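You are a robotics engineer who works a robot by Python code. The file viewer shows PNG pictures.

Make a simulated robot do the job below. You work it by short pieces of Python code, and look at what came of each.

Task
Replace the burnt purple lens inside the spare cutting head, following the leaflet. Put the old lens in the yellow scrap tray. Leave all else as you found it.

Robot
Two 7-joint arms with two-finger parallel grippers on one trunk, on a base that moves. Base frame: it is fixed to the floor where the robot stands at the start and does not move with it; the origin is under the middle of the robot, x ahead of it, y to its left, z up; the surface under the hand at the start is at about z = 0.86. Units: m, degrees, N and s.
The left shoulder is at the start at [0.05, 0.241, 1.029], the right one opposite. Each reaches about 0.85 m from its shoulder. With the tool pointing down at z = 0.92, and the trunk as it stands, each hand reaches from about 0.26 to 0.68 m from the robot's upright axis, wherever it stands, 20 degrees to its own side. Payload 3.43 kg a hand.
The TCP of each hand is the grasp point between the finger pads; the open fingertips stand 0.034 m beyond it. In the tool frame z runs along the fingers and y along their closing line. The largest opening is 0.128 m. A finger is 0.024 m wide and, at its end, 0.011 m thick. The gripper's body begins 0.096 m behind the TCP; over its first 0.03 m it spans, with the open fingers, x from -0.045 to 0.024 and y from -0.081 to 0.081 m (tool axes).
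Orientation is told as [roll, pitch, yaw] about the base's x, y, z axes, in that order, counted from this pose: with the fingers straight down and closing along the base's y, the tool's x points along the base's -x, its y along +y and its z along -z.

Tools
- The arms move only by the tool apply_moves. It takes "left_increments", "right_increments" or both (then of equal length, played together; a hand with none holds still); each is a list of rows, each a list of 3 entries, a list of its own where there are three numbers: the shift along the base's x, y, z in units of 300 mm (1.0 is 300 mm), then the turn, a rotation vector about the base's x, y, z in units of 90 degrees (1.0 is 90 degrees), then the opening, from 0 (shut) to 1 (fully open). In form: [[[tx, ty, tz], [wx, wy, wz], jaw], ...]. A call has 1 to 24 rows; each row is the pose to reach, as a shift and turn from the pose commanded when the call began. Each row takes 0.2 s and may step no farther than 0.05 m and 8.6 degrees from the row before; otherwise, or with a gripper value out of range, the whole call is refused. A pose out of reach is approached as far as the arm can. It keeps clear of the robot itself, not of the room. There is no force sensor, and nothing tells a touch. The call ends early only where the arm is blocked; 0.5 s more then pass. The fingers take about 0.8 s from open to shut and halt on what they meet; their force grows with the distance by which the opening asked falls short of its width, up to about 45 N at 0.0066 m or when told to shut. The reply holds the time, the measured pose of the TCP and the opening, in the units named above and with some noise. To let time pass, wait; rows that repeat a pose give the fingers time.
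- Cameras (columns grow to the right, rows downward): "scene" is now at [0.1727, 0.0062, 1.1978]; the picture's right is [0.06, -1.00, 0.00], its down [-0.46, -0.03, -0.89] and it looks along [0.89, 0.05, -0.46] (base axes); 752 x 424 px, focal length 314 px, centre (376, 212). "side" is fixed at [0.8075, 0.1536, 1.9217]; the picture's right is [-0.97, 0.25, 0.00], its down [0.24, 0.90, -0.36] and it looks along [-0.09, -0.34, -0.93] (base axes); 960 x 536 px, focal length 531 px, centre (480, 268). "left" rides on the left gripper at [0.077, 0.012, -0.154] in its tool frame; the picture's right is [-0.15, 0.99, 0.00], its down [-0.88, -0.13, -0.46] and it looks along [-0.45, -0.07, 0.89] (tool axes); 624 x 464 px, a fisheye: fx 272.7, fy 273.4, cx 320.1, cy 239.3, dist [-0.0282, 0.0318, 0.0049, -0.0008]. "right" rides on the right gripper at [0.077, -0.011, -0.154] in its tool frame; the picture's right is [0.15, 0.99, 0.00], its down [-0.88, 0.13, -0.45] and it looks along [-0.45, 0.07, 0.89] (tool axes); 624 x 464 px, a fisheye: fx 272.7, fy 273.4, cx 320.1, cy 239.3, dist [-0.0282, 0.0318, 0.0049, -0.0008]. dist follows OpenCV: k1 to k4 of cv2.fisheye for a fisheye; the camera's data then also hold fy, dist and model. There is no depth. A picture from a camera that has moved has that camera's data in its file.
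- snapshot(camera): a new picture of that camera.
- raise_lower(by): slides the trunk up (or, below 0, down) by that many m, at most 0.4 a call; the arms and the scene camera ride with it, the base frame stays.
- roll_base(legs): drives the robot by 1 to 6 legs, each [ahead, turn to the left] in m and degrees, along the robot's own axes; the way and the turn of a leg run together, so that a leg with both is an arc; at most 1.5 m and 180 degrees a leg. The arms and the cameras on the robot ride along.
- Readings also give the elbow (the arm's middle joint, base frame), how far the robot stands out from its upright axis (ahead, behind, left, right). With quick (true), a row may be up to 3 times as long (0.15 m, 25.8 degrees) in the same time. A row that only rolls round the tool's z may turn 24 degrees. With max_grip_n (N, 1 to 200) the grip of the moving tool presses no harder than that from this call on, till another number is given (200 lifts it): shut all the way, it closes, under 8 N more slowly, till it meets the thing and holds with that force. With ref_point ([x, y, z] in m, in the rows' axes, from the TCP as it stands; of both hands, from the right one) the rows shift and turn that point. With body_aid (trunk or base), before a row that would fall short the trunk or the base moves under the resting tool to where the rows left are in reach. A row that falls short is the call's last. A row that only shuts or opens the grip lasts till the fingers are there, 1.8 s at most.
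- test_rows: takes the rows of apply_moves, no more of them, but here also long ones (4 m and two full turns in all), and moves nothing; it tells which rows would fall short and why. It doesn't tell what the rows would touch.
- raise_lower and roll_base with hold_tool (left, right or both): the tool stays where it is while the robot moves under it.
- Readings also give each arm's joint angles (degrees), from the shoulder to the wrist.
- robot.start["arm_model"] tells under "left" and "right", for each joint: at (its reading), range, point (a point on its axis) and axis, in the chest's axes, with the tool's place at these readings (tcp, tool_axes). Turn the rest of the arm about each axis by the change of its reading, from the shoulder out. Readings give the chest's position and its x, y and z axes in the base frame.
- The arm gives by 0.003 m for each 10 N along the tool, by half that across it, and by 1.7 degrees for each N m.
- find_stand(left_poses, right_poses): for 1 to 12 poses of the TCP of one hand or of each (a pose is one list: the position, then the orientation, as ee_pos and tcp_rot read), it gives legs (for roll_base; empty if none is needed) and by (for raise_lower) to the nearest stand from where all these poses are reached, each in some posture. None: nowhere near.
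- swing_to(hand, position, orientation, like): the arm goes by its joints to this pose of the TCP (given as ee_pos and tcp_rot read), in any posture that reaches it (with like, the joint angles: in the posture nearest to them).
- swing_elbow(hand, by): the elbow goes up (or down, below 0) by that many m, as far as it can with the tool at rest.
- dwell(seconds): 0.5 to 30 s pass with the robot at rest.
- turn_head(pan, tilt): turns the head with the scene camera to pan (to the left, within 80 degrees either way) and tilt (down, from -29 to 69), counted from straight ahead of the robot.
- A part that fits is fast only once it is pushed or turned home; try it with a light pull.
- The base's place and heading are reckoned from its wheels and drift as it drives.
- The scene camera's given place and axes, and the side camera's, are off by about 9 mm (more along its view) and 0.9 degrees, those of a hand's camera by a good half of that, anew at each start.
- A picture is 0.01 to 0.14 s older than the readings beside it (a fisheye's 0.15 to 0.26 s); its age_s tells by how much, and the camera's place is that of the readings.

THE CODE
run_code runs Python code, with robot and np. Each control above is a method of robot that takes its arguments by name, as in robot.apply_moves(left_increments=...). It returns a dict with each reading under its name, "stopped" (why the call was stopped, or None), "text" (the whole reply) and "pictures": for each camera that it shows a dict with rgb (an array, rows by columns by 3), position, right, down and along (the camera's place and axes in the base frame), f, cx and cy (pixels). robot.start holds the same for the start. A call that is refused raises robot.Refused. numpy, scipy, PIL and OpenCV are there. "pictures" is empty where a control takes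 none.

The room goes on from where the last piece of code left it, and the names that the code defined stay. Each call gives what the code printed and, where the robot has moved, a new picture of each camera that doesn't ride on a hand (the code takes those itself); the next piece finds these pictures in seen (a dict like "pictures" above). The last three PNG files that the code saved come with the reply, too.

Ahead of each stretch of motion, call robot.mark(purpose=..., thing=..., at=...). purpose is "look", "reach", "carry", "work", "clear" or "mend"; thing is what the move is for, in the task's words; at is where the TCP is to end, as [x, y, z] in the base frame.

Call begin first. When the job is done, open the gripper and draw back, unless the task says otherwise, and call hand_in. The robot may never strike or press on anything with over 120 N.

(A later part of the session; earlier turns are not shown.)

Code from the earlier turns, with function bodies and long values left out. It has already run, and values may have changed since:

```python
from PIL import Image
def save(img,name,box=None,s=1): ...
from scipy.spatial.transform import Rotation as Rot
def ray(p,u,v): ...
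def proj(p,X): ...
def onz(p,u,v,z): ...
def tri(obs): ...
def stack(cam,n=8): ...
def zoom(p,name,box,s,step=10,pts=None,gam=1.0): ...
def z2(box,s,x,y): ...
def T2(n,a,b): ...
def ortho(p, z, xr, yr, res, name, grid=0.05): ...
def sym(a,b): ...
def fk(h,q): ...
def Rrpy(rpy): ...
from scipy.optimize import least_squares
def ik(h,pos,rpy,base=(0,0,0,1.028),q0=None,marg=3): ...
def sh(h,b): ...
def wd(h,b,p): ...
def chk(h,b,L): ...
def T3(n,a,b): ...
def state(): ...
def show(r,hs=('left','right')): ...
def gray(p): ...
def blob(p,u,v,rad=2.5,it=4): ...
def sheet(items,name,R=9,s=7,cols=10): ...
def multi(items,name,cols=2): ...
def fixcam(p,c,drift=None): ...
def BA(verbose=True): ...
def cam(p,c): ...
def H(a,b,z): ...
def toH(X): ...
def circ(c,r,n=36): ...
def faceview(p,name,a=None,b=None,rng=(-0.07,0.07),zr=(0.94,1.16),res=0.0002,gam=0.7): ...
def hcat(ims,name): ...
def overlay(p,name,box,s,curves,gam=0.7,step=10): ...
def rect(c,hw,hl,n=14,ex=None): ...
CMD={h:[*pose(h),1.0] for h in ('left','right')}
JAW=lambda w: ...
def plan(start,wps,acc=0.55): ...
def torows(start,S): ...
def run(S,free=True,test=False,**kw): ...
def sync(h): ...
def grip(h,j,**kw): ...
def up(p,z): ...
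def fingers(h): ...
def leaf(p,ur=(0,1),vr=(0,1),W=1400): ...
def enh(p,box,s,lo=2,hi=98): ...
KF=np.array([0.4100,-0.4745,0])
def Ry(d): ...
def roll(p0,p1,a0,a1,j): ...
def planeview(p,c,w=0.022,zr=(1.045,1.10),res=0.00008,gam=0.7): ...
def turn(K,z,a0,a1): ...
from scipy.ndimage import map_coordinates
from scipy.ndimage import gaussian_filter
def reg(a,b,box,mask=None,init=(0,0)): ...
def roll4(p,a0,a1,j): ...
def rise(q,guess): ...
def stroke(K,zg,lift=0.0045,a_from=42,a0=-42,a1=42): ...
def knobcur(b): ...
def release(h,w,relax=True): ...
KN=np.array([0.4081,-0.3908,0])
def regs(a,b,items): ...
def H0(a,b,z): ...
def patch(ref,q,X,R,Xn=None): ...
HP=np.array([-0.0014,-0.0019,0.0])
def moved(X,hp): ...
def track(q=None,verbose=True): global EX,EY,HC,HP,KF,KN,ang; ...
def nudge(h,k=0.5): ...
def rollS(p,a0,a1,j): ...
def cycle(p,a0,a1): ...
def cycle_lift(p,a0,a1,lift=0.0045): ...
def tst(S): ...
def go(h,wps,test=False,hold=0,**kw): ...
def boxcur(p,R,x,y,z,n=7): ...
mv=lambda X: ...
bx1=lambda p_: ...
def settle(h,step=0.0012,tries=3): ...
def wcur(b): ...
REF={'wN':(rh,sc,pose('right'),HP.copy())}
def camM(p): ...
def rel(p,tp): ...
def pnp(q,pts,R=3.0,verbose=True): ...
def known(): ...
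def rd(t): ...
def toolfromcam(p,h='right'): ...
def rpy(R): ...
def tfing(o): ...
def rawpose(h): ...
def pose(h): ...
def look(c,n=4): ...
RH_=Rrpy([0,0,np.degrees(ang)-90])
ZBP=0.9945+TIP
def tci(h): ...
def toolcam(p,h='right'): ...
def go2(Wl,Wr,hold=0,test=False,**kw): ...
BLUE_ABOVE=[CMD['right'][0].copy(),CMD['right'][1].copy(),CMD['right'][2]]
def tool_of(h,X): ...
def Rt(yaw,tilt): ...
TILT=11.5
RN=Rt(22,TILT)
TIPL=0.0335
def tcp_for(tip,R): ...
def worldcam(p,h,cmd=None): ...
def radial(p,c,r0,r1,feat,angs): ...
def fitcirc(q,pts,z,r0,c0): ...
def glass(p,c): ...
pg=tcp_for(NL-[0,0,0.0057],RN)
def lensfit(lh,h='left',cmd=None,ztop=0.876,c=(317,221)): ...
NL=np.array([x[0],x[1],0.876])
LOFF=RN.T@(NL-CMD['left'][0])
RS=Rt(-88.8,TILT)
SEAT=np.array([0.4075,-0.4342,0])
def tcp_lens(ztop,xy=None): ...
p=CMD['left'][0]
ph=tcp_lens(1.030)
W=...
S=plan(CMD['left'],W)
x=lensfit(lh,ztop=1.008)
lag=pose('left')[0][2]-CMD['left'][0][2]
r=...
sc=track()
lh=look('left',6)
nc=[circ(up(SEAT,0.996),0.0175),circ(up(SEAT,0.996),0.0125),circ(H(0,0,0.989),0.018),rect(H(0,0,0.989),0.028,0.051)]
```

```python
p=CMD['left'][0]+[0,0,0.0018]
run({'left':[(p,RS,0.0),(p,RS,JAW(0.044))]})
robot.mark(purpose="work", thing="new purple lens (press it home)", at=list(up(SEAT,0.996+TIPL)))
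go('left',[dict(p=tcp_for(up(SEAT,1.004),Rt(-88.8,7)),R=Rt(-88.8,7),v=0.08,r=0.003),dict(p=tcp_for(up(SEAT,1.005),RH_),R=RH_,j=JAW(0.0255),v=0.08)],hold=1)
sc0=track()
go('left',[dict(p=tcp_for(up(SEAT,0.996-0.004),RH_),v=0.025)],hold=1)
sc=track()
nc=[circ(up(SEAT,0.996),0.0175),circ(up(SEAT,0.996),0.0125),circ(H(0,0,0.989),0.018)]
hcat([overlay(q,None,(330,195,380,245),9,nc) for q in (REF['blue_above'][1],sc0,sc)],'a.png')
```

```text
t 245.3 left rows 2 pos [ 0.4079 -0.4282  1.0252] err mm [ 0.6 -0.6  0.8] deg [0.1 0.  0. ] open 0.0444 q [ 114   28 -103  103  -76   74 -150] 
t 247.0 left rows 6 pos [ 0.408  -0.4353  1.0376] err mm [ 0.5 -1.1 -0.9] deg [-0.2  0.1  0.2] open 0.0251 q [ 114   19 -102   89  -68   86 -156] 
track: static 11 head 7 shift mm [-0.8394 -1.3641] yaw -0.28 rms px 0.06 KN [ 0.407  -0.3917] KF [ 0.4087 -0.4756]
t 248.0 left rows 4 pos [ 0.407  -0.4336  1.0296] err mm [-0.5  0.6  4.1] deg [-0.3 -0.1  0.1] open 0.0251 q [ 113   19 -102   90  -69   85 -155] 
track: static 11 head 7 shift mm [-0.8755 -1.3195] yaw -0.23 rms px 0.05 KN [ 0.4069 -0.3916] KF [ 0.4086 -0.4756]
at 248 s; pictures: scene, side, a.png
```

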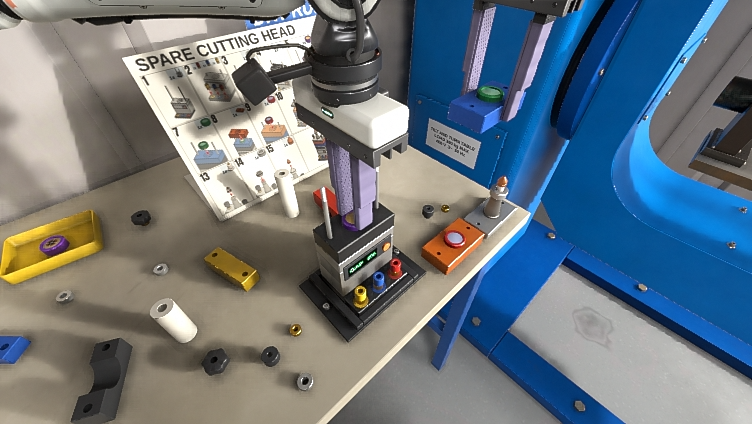

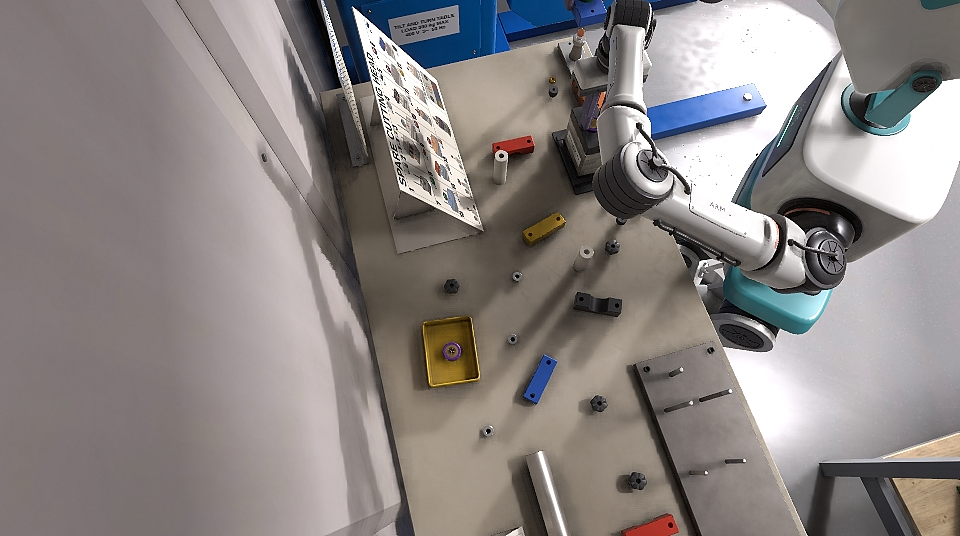

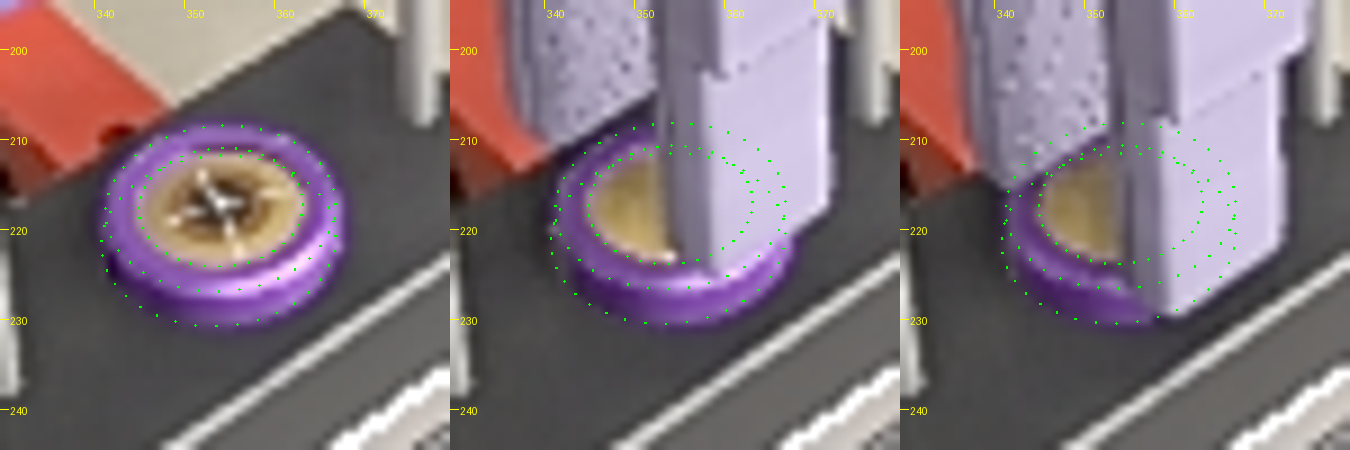

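```python
s=look('scene',4); zoom(s,'/tmp/a.png',(0,0,752,424),1.8,50,gam=0.7)
s2=look('side',2); zoom(s2,'/tmp/b.png',(0,0,960,536),1.4,50,gam=0.7)
l=look('left',2); r=look('right',2)
Image.fromarray(np.hstack([np.clip(l['rgb'],0,255).astype(np.uint8),np.clip(r['rgb'],0,255).astype(np.uint8)])).save('/tmp/c.png')
for k,v in REF.items(): print(k,[type(x).__name__ for x in v], [x for x in v if not isinstance(x,dict)])
```

```text
wN ['dict', 'dict', 'tuple', 'ndarray'] [(array([ 0.4075, -0.3929,  1.1214]), array([[-0.0227,  0.9997, -0.007 ],
       [ 0.9997,  0.0227,  0.0016],
       [ 0.0017, -0.007 , -1.    ]])), array([-0.0008, -0.0014, -0.0051])]
wF_table ['dict', 'tuple'] [(array([ 0.4073, -0.6607,  0.8949]), array([[-0.0227,  0.9997,  0.0019],
       [ 0.9997,  0.0227, -0.0052],
       [-0.0052,  0.0017, -1.    ]]))]
top_seated ['dict', 'dict'] []
top_above ['dict', 'dict', 'tuple', 'ndarray'] [(array([ 0.4085, -0.4339,  1.1225]), array([[-0.0214,  0.9998, -0.0017],
       [ 0.9998,  0.0214, -0.0043],
       [-0.0042, -0.0018, -1.    ]])), array([-0.0008, -0.0013, -0.0046])]
top_table ['dict', 'dict'] []
orange_seated ['dict', 'dict'] []
orange_above ['dict', 'dict', 'tuple', 'ndarray'] [(array([ 0.409 , -0.432 ,  1.1231]), array([[-0.0186,  0.9998,  0.0026],
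       [ 0.9998,  0.0186,  0.0005],
       [ 0.0004,  0.0026, -1.    ]])), array([-0.0008, -0.0013, -0.0048])]
orange_table ['dict', 'dict'] []
blue_seated ['dict', 'dict'] []
blue_above ['dict', 'dict', 'tuple', 'ndarray', 'ndarray'] [(array([ 0.4091, -0.4338,  1.1249]), array([[-0.018 ,  0.9998,  0.003 ],
       [ 0.9998,  0.018 ,  0.0006],
       [ 0.0005,  0.0031, -1.    ]])), array([-0.0008, -0.0014, -0.005 ]), array([ 0.4079, -0.4336,  1.1235])]
oldlens_seated ['dict', 'dict'] []
newlens_table ['dict', 'list'] [[array([0.8906, 0.1397, 0.9031]), array([[-0.9086, -0.3746,  0.1849],
       [-0.3671,  0.9272,  0.0747],
       [-0.1994,  0.    , -0.9799]])]]
at 248 s; pictures: a.png, b.png, c.png
```

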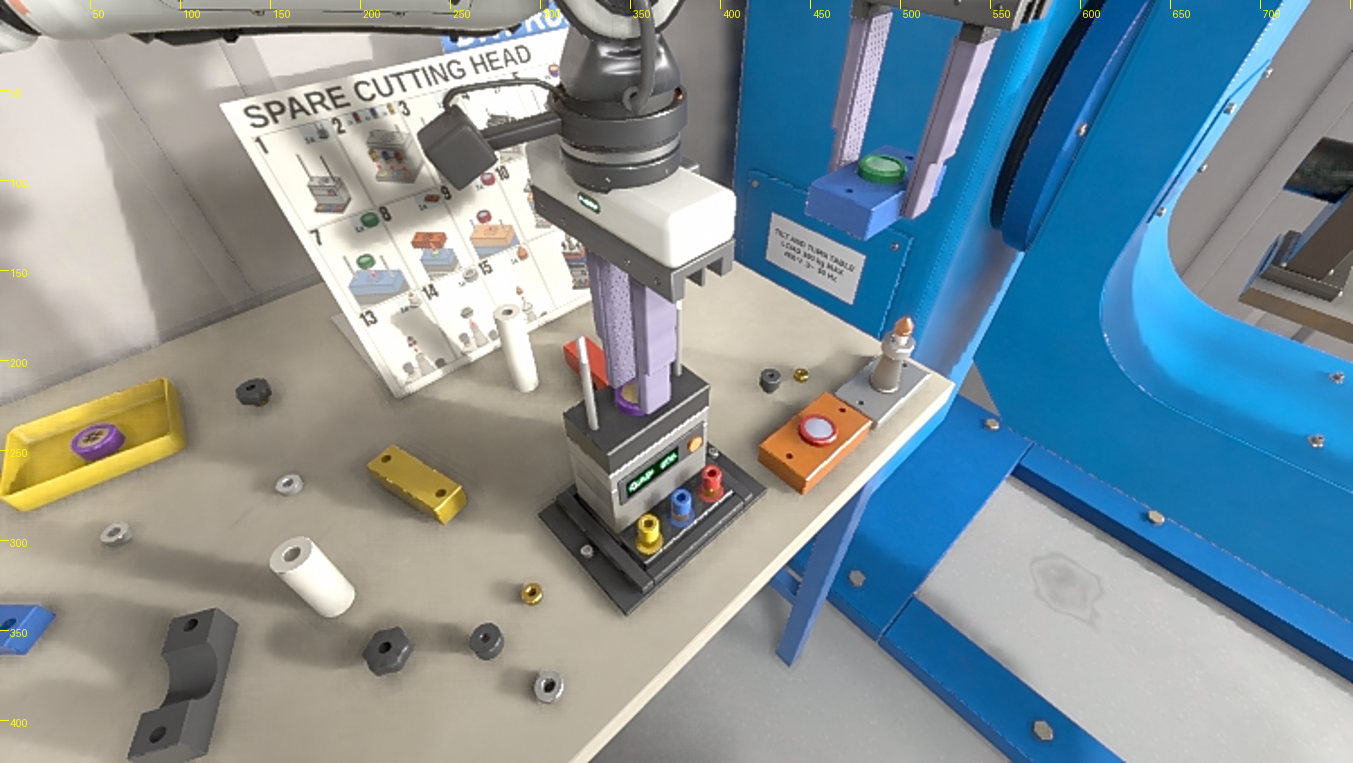

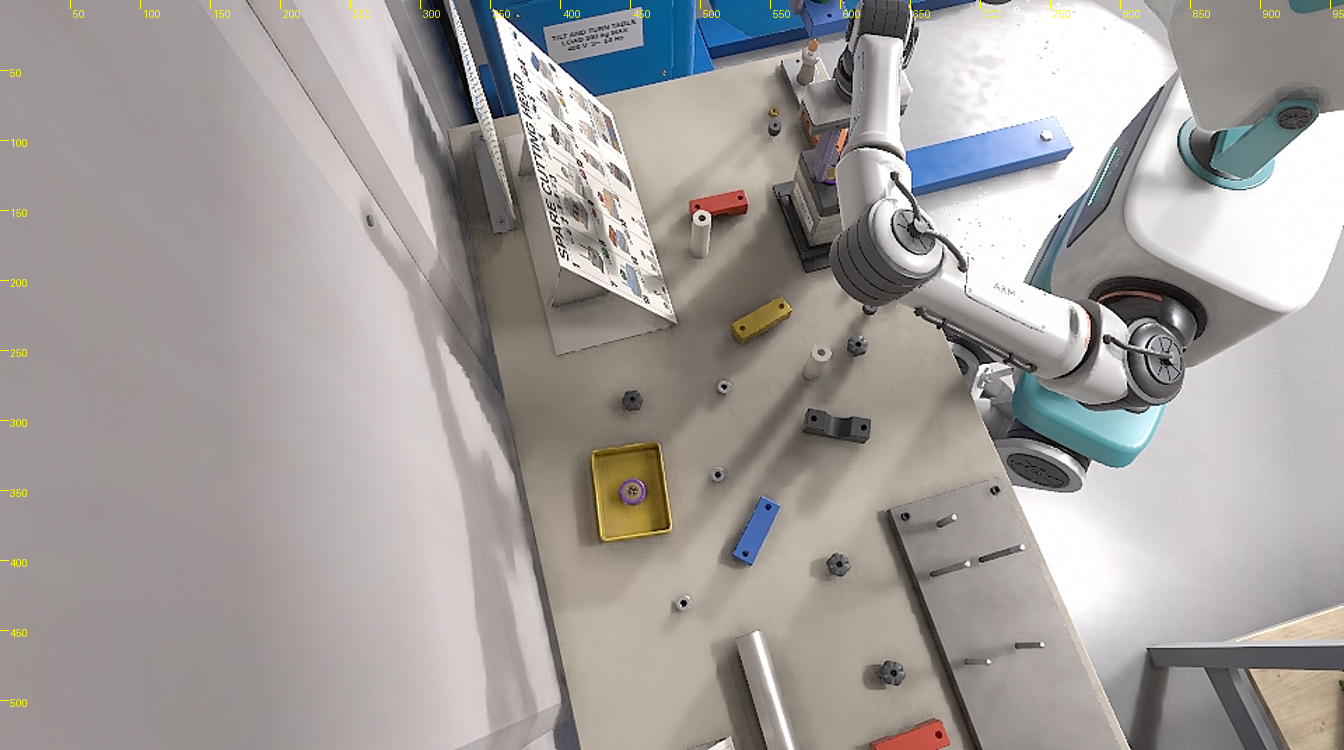

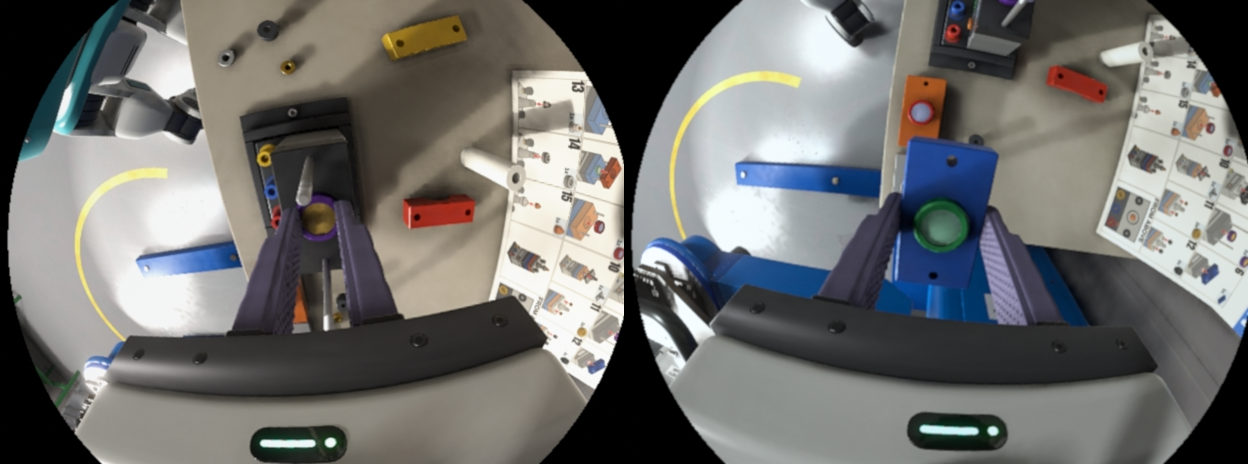

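```python
LREST=np.array([0.65,-0.188,1.18]); RL=Rrpy([0,0,-45.7])
robot.mark(purpose='clear',thing='new purple lens',at=LREST.tolist())
p0=CMD['left'][0].copy()
W=[dict(p=up(p0,1.045),v=0.06,r=0.005),dict(p=up(p0,1.135),v=0.18,r=0.03),dict(p=LREST,R=RL,j=0.6)]
print(go('left',W,test=True))
go('left',W,hold=1)
q=track()
overlay(q,'/tmp/a.png',(300,160,410,290),8,[circ(H(0,0,0.996),0.018),rect(H(0,0,0.989),0.028,0.051)])
o=REF['oldlens_seated'][1]
zoom(o,'/tmp/b.png',(300,160,410,290),8,gam=0.7)
```

```text
every row is in reach
t 251.8 left rows 15 pos [ 0.6493 -0.188   1.1785] err mm [-0.7 -0.  -1.5] deg [ 0.1 -0.2 -0. ] open 0.0800 q [ 132   56 -106   79  -71  113 -156] 
track: static 11 head 7 shift mm [-0.865  -1.2825] yaw -0.25 rms px 0.07 KN [ 0.407  -0.3916] KF [ 0.4086 -0.4756]
at 252 s; pictures: scene, side, a.png, b.png
```

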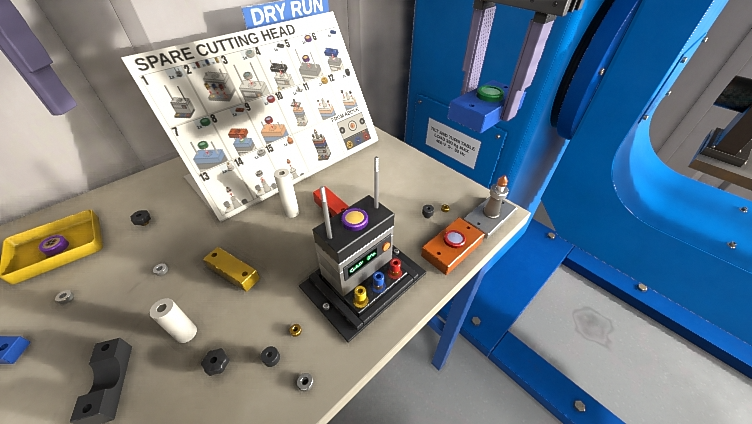

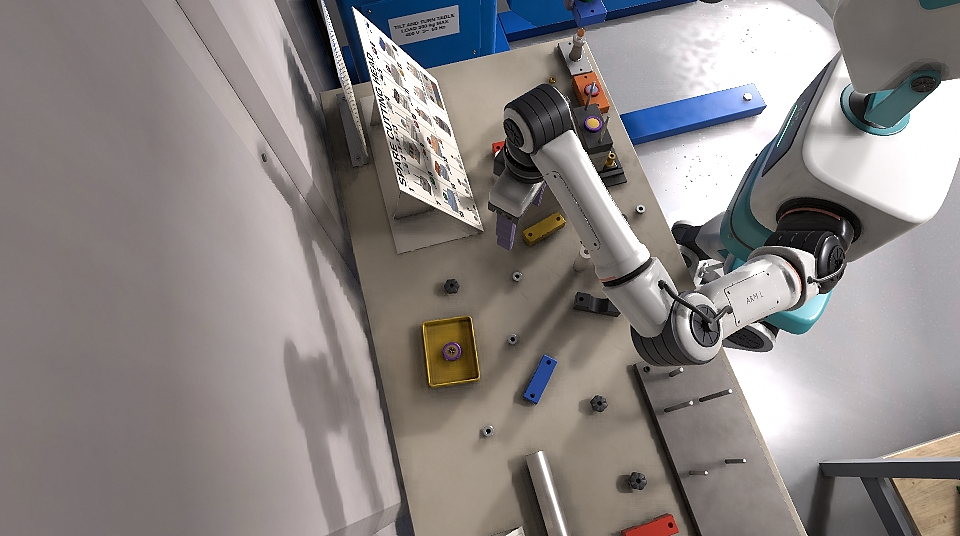

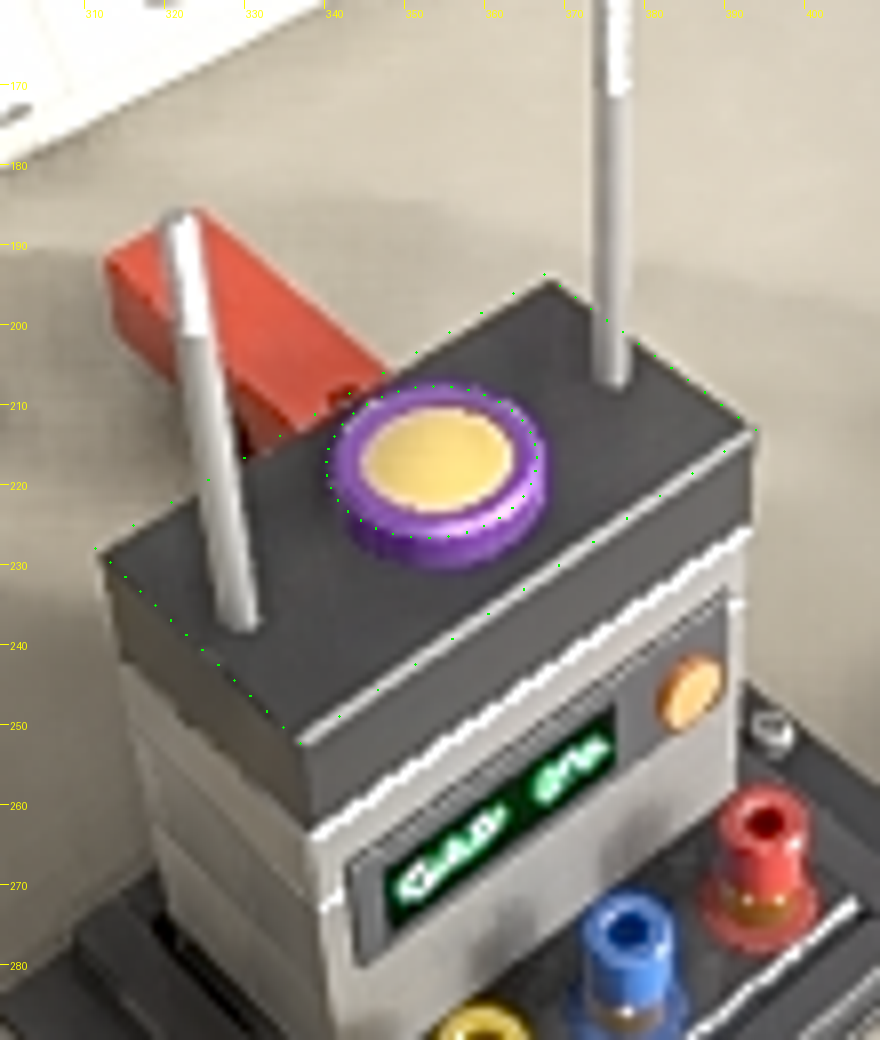

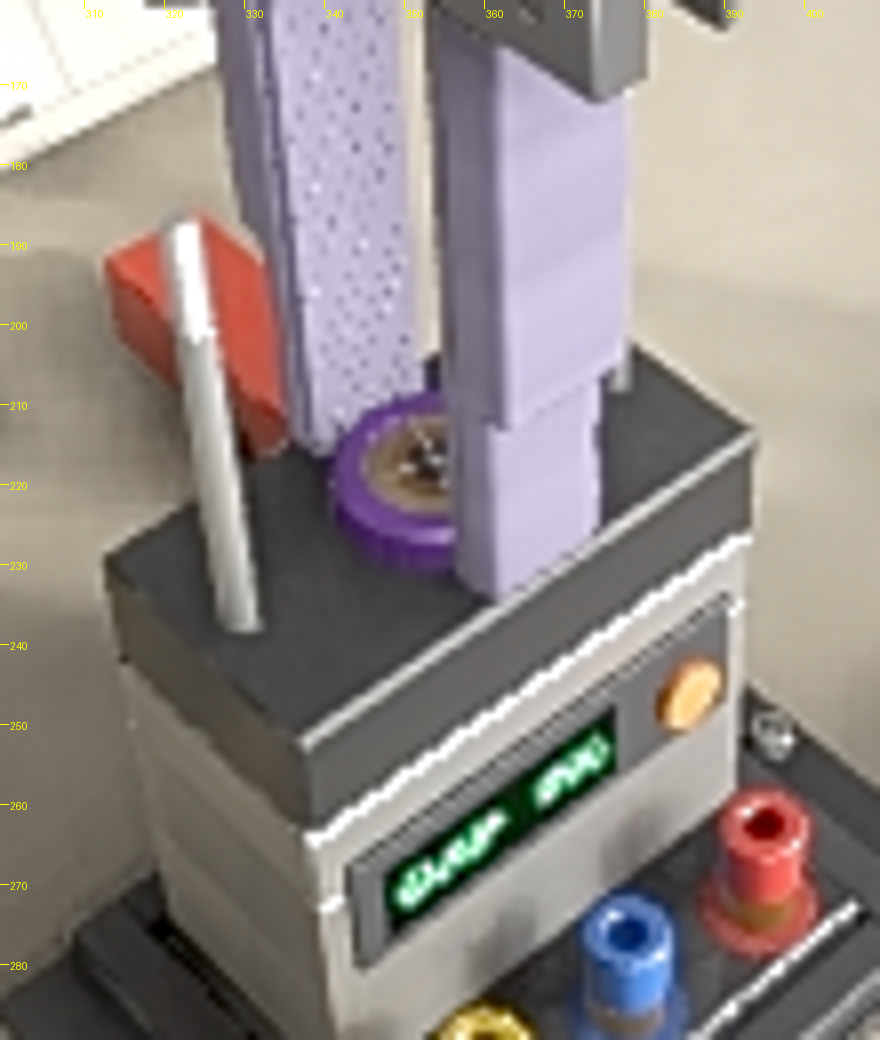

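```python
robot.mark(purpose='carry',thing='blue plate',at=[BLUE_ABOVE[0][0],BLUE_ABOVE[0][1],ZBP])
go('right',[dict(p=BLUE_ABOVE[0],R=BLUE_ABOVE[1])],hold=2)
r=look('right',6); q=track()
ra,sa=REF['blue_above'][:2]
hcat([overlay(ra,None,(250,90,390,330),4,[]),overlay(r,None,(250,90,390,330),4,[])],'/tmp/a.png')
hcat([overlay(sa,None,(290,120,410,260),6,[]),overlay(q,None,(290,120,410,260),6,[])],'/tmp/b.png')
```

```text
t 253.7 right rows 9 pos [ 0.4083 -0.4344  1.123 ] err mm [ 0.4 -0.8 -0.5] deg [ 0.1 -0.2 -0.1] open 0.0557 q [117  -2 -93  64 -64  98 -70] 
track: static 11 head 7 shift mm [-0.8235 -1.3191] yaw -0.21 rms px 0.07 KN [ 0.407  -0.3916] KF [ 0.4087 -0.4756]
at 254 s; pictures: scene, side, a.png, b.png
```

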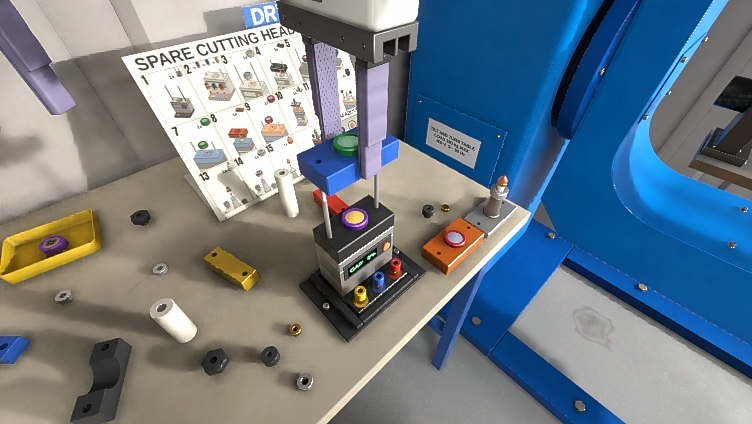

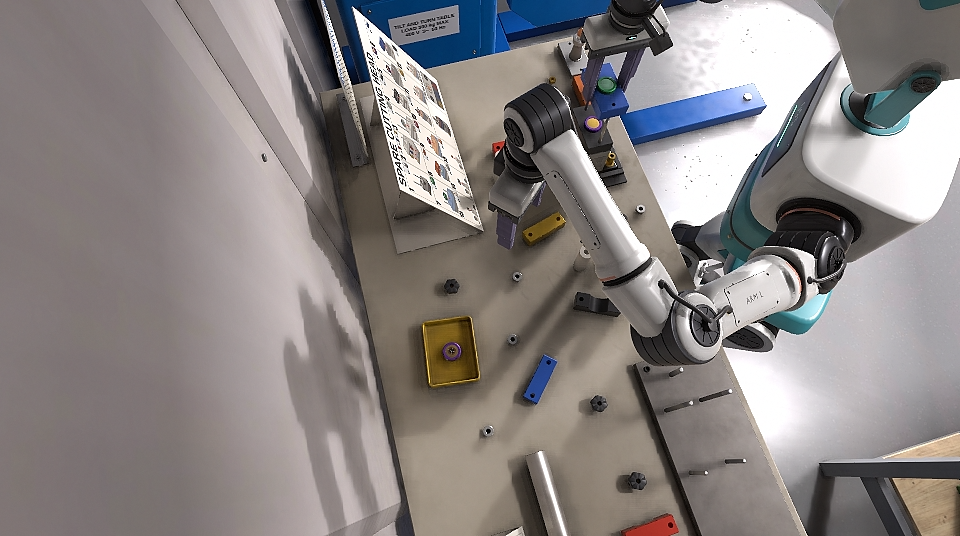

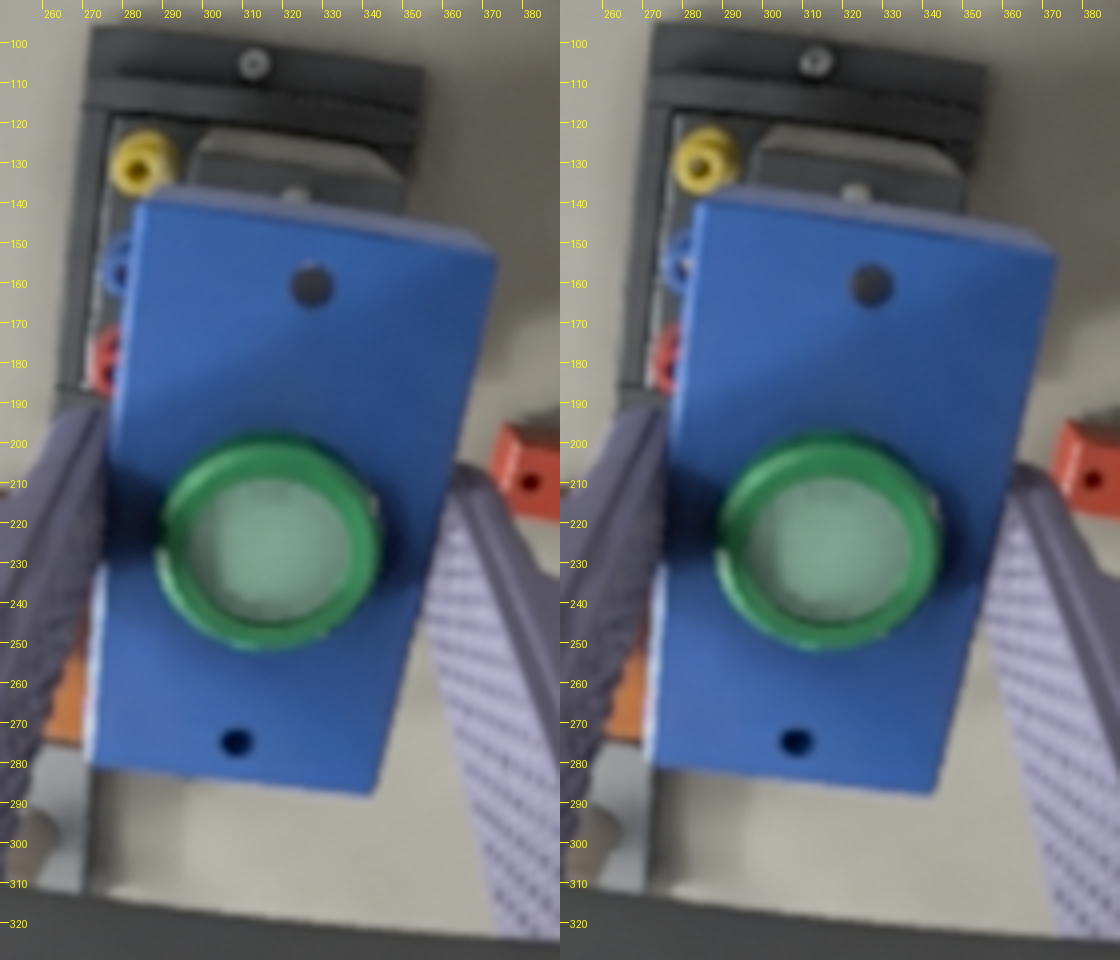

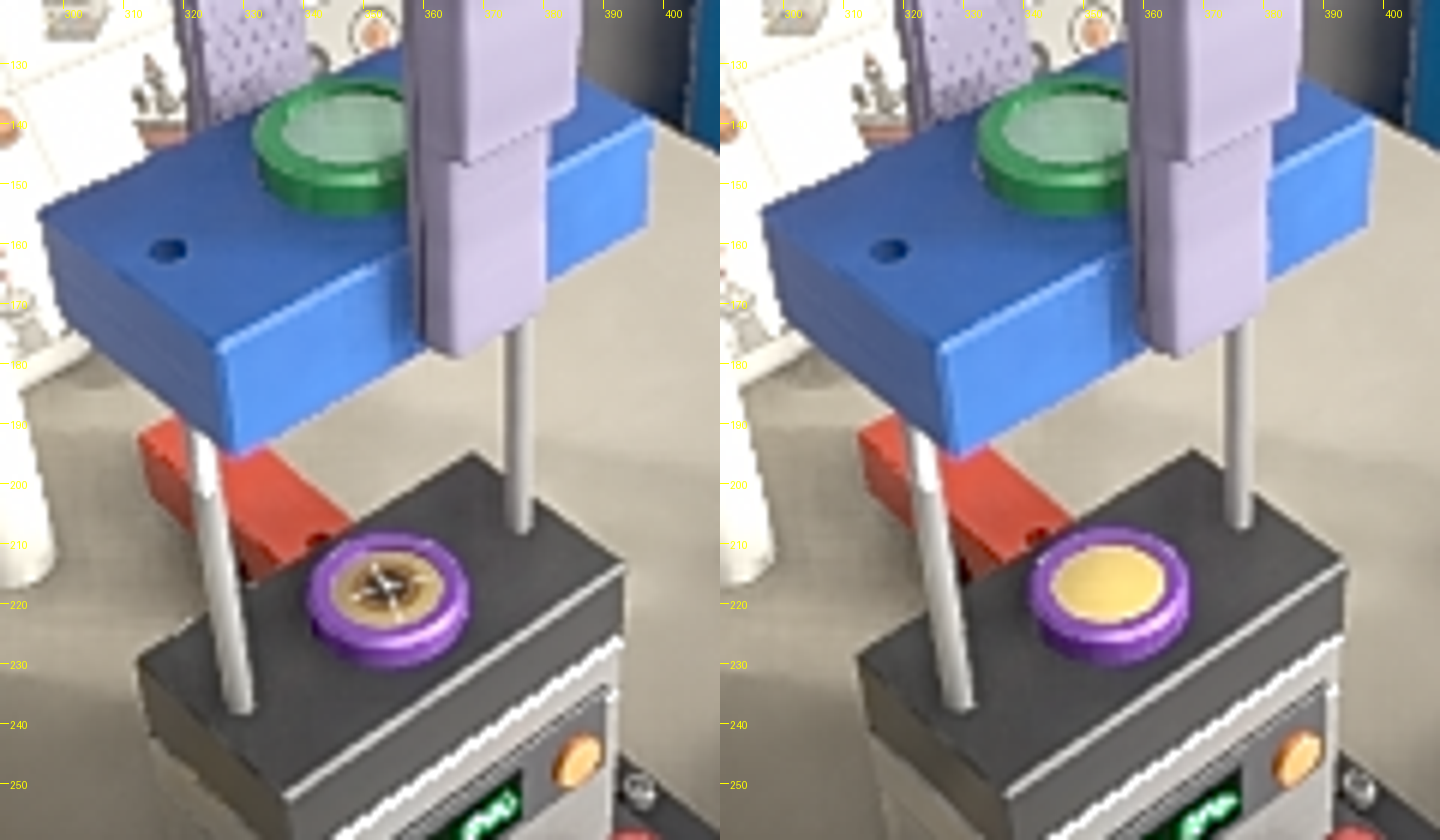

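```python
def sreg(a,b,boxes):
    for n,bx in boxes.items(): print('  ',n,np.round(reg(a,b,bx),2))
print('hand'); sreg(ra,r,{'bolt':(305,97,321,113),'yellow':(275,120,292,136),'blacktop':(298,119,348,134),'redbar':(373,193,392,220),'plate hole':(318,152,336,170),'plate hole2':(300,267,316,283),'leaflet':(470,150,540,250),'yellowbar':(390,20,460,70),'knob':(240,20,290,70)})
print('scene'); sreg(sa,q,{'hole':(311,155,324,167),'corner':(318,168,340,190),'cornerF':(385,134,402,160),'cornerL':(292,148,306,165),'rodN':(322,222,338,242),'rodF':(370,192,383,212),'blackcorner':(330,245,346,268),'disp':(345,250,392,282),'ports':(350,258,405,305),'leaflet':(200,130,260,190),'label':(425,120,480,170),'finger':(358,160,384,182)})
print(REF['blue_above'][3],HP)
```

```text
hand
   bolt [ 0.5 -0.5]
   yellow [ 0.46 -0.54]
   blacktop [ 0.87 -0.82]
   redbar [ 0.38 -0.43]
   plate hole [ 0.02 -0.39]
   plate hole2 [-0.05 -0.08]
   leaflet [ 0.7  -0.66]
   yellowbar [ 0.63 -0.77]
   knob [ 0.58 -0.63]
scene
   hole [0.37 0.04]
   corner [0.13 0.16]
   cornerF [ 0.29 -0.16]
   cornerL [0.22 0.03]
   rodN [-0.08 -0.41]
   rodF [-0.   -0.65]
   blackcorner [ 0.27 -0.63]
   disp [-0.03 -0.56]
   ports [-0.02 -0.49]
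   leaflet [-0.26 -0.56]
   label [ 0.06 -0.36]
   finger [ 0.21 -0.04]
[-0.0008 -0.0014 -0.005 ] [-0.0008 -0.0013 -0.0036]
at 254 s; pictures: none, as the robot has not moved
```

```python
def handdelta(ra,r,feats,cmd=None,prior=0.002):
    """motion of the hand between pictures ra and r; feats: (box,z)"""
    A=worldcam(ra,'right',cmd); Xs=[];U=[]
    for bx,z in feats:
        u=np.array([(bx[0]+bx[2])/2,(bx[1]+bx[3])/2]); d=reg(ra,r,bx); Xs.append(onz(A,*u,z)); U.append(u+d)
    Xs=np.array(Xs);U=np.array(U); c=(CMD['right'] if cmd is None else cmd)
    def f(x):
        B=worldcam(r,'right',(c[0]+x[:3],Rot.from_rotvec(x[3:]).as_matrix()@c[1]))
        return np.r_[((proj(B,Xs)-U)/0.12).ravel(),x[3:]/prior]
    s=least_squares(f,np.zeros(6),x_scale=0.001,loss='soft_l1'); C=np.linalg.inv(s.jac.T@s.jac)
    print('hand moved mm',np.round(s.x[:3]*1000,2),'deg',np.round(np.degrees(s.x[3:]),2),'sd',np.round(np.sqrt(np.diag(C))[:3]*1000,2),'rms',np.round(np.std(s.fun[:-3])*0.12,2))
    return s.x
zoom(r,'/tmp/a.png',(0,0,624,464),2,50,gam=0.8)
F=[((305,97,321,113),0.88),((275,120,292,136),0.91),((298,119,348,134),0.98),((373,193,392,220),0.875),((470,150,540,250),0.93),((390,20,460,70),0.875),((240,20,290,70),0.87),((100,230,200,290),0.1),((90,140,190,200),0.0),((425,130,480,180),0.92)]
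x=handdelta(ra,r,F)
l=look('left',6); zoom(l,'/tmp/b.png',(0,0,624,464),2,50,gam=0.8)
```

```text
hand moved mm [-0.58 -0.7  -0.21] deg [-0.09  0.03 -0.04] sd [0.2  0.2  0.23] rms 0.11
at 254 s; pictures: a.png, b.png
```

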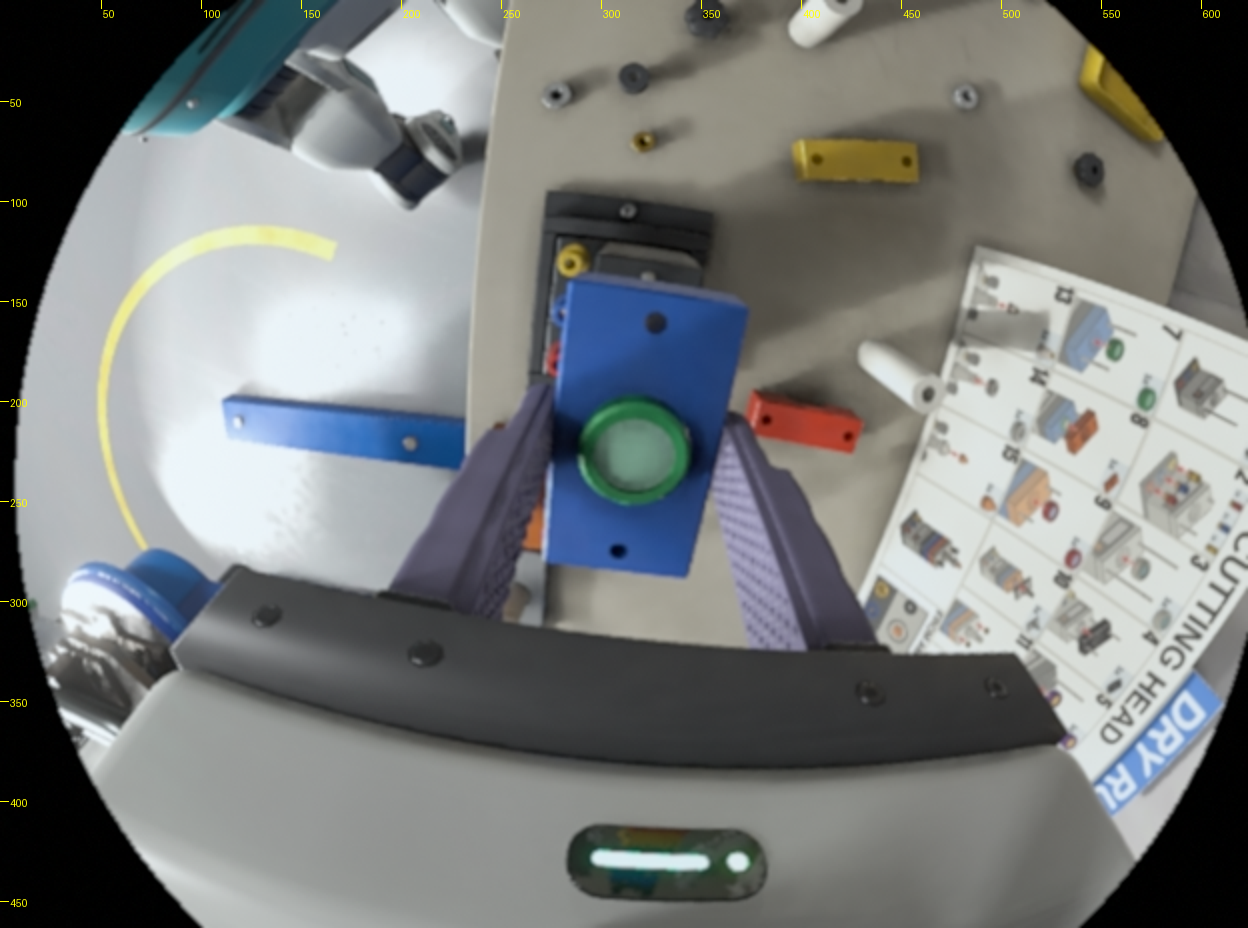

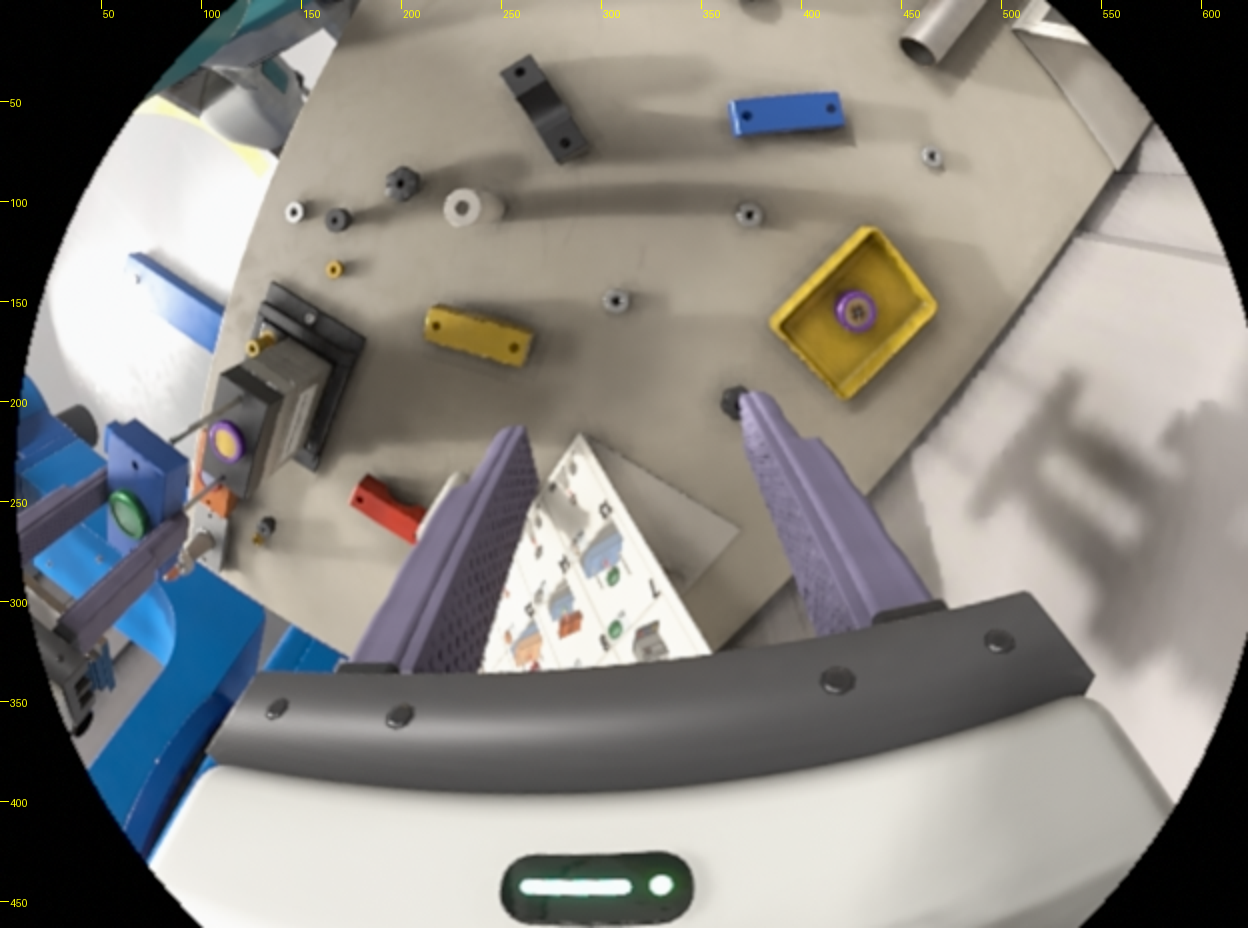

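```python
def rodline(p,c,zs,w=0.006):
    """lateral offset (m) of a rod's centre from vertical line through c at heights zs, and the lateral unit vector"""
    d=up(c,0)-up(p['position'],0); d/=np.linalg.norm(d); e=np.array([d[1],-d[0],0]); ts=np.arange(-w,w,0.0001); out=[]
    rgb=np.asarray(p['rgb'],float)
    for z in zs:
        prof=0
        for dz in np.linspace(-0.002,0.002,9):
            uv=proj(p,up(c,z+dz)+ts[:,None]*e); prof=prof+np.stack([map_coordinates(rgb[...,k],[uv[:,1],uv[:,0]],order=3) for k in range(3)],1)/9
        g=np.linalg.norm(np.gradient(prof,axis=0),axis=1)
        res=[]
        for sgn in (-1,1):
            m=np.abs(ts-sgn*0.003)<0.0017; gg=(g[m]-g[m].min())**2; res.append((ts[m]*gg).sum()/gg.sum())
        out.append([z,np.mean(res)*1000,(res[1]-res[0])*1000])
    return np.array(out),e
def holeoff(p,c,z,rad=3):
    u,v=proj(p,up(c,z)); u,v=blob(p,u,v,rad); X=onz(p,u,v,z)
    d=up(c,0)-up(p['position'],0); d/=np.linalg.norm(d); e=np.array([d[1],-d[0],0])
    return (X-c)@e*1000,(X-c)@d*1000,X
zt=1.1235-ZBP+1.015
o,e=rodline(q,KN,[0.995,1.0,1.01,1.02,1.03,1.04,1.05,1.06,1.066]); print('scene e',e); print(np.round(o,3)); print('hole',holeoff(q,KN,zt))
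o,e=rodline(q,KF,[0.995,1.0,1.01,1.02,1.03,1.04]); print('scene e',e); print(np.round(o,3))
print('ref hole',holeoff(sa,KN,zt))
print('seated hole',holeoff(REF['blue_seated'][1],KN,1.015))
lw=worldcam(l,'left')
hcat([planeview(q,KN.copy(),0.02,(0.98,1.12),0.00016),planeview(lw,KN.copy(),0.02,(0.98,1.12),0.00016),planeview(worldcam(r,'right'),KN.copy(),0.02,(0.98,1.12),0.00016),planeview(q,KF.copy(),0.02,(0.98,1.12),0.00016),planeview(lw,KF.copy(),0.02,(0.98,1.12),0.00016)],'/tmp/a.png')
o,e=rodline(lw,KN,[1.0,1.01,1.02,1.03,1.04,1.05,1.06,1.066]); print('left e',e); print(np.round(o,3)); print('hole',holeoff(lw,KN,zt,2.5))
rw=worldcam(r,'right'); print('right holes',holeoff(rw,KN,zt,6),holeoff(rw,KF,zt,4.5))
```

```text
scene e [-0.489  -0.8723  0.    ]
[[ 0.995  0.057  6.39 ]
 [ 1.    -0.076  6.035]
 [ 1.01   0.045  6.144]
 [ 1.02   0.12   6.128]
 [ 1.03   0.028  6.198]
 [ 1.04  -0.119  6.019]
 [ 1.05  -0.138  5.964]
 [ 1.06   0.534  4.339]
 [ 1.066 -0.11   3.876]]
hole (np.float64(0.8761601341089033), np.float64(-0.6829417048180497), array([ 0.4059, -0.392 ,  1.11  ]))
scene e [-0.6703 -0.7421  0.    ]
[[ 0.995 -0.035  6.261]
 [ 1.    -0.72   5.002]
 [ 1.01  -0.129  6.418]
 [ 1.02  -0.5    5.524]
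 [ 1.03  -0.461  5.601]
 [ 1.04  -0.501  5.484]]
ref hole (np.float64(0.24638037750756306), np.float64(1.2988867319623245), array([ 0.408 , -0.3925,  1.11  ]))
seated hole (np.float64(-4.068173642656373), np.float64(-0.8553777738724357), array([ 0.4082, -0.3876,  1.015 ]))
left e [-0.8016  0.5979  0.    ]
[[ 1.    -0.684  5.494]
 [ 1.01  -0.762  5.199]
 [ 1.02  -0.94   5.442]
 [ 1.03  -0.861  6.009]
 [ 1.04  -0.604  5.206]
 [ 1.05  -0.658  5.464]
 [ 1.06  -0.898  5.016]
 [ 1.066 -0.933  5.051]]
hole (np.float64(-1.0464392153167232), np.float64(3.9546927616046967), array([ 0.4054, -0.3954,  1.11  ]))
right holes (np.float64(-0.7467185722017654), np.float64(-0.690042075015483), array([ 0.4075, -0.3907,  1.11  ])) (np.float64(0.1848634788003752), np.float64(-1.0204610765304056), array([ 0.4084, -0.4746,  1.11  ]))
at 254 s; pictures: a.png
```

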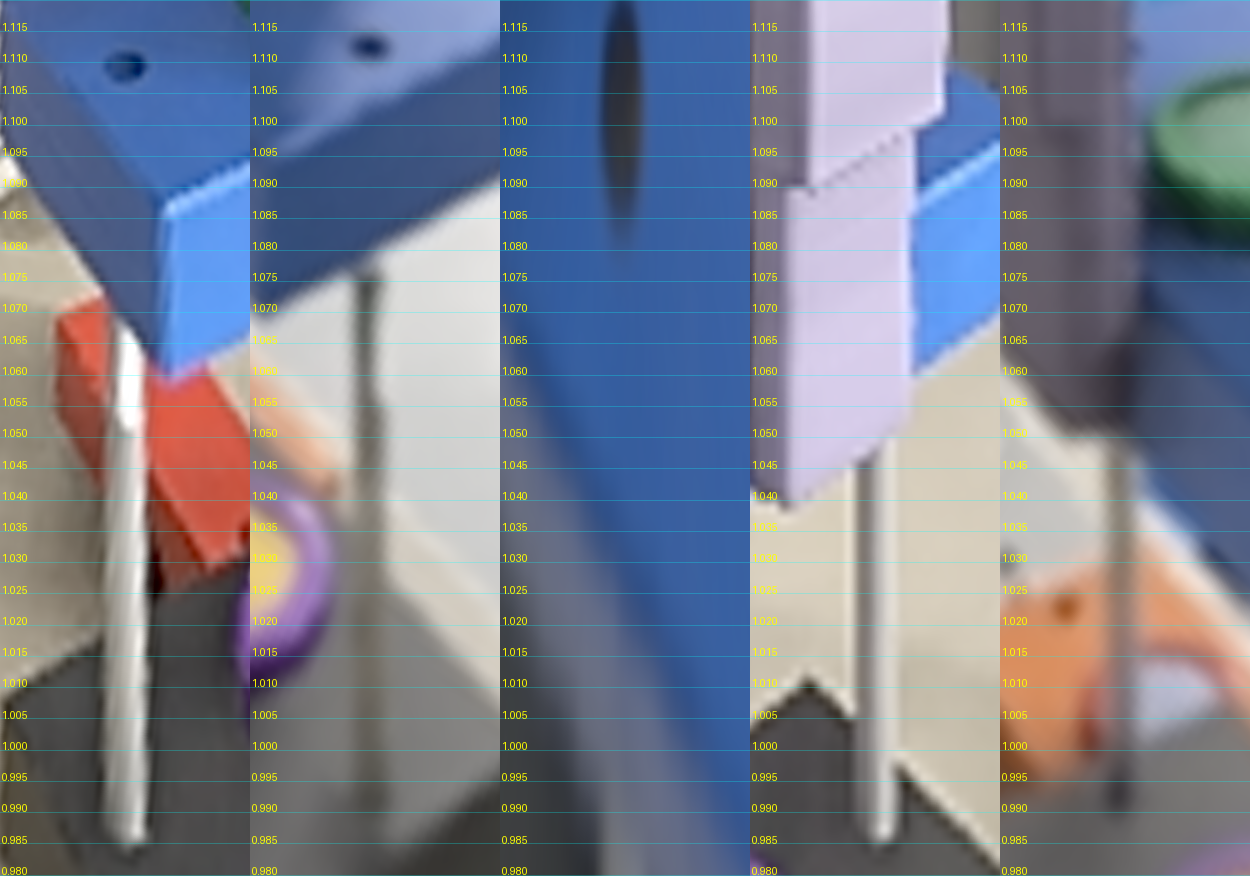

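```python
PB=BLUE_ABOVE[0]+[0.0002,0.0001,0]
go('right',[dict(p=up(PB,1.1160),v=0.03,r=0.0),dict(p=up(PB,1.1095),v=0.012)],hold=1)
q=track(); r=look('right',4); l=look('left',4); lw=worldcam(l,'left')
hcat([planeview(q,KN.copy(),0.02,(0.98,1.12),0.00016),planeview(lw,KN.copy(),0.02,(0.98,1.12),0.00016)],'/tmp/a.png')
print('hole',holeoff(q,KN,zt-0.014), holeoff(lw,KN,zt-0.014,2.5)); print(np.round(reg(ra,r,(318,152,336,170)),2),np.round(reg(ra,r,(300,267,316,283)),2))
```

```text
t 255.0 right rows 6 pos [ 0.4075 -0.435   1.109 ] err mm [-0.6 -1.5 -0.5] deg [ 0.1 -0.2 -0. ] open 0.0557 q [116  -1 -94  66 -65  97 -70] 
track: static 11 head 7 shift mm [-0.8576 -1.3298] yaw -0.26 rms px 0.06 KN [ 0.407  -0.3916] KF [ 0.4086 -0.4756]
hole (np.float64(0.10846200405470138), np.float64(0.8944739996697989), array([ 0.4077, -0.3922,  1.096 ])) (np.float64(-1.0680542498553205), np.float64(4.777299757188701), array([ 0.405 , -0.3961,  1.096 ]))
[-0.4  -0.74] [-0.03 -0.09]
at 255 s; pictures: scene, side, a.png
```

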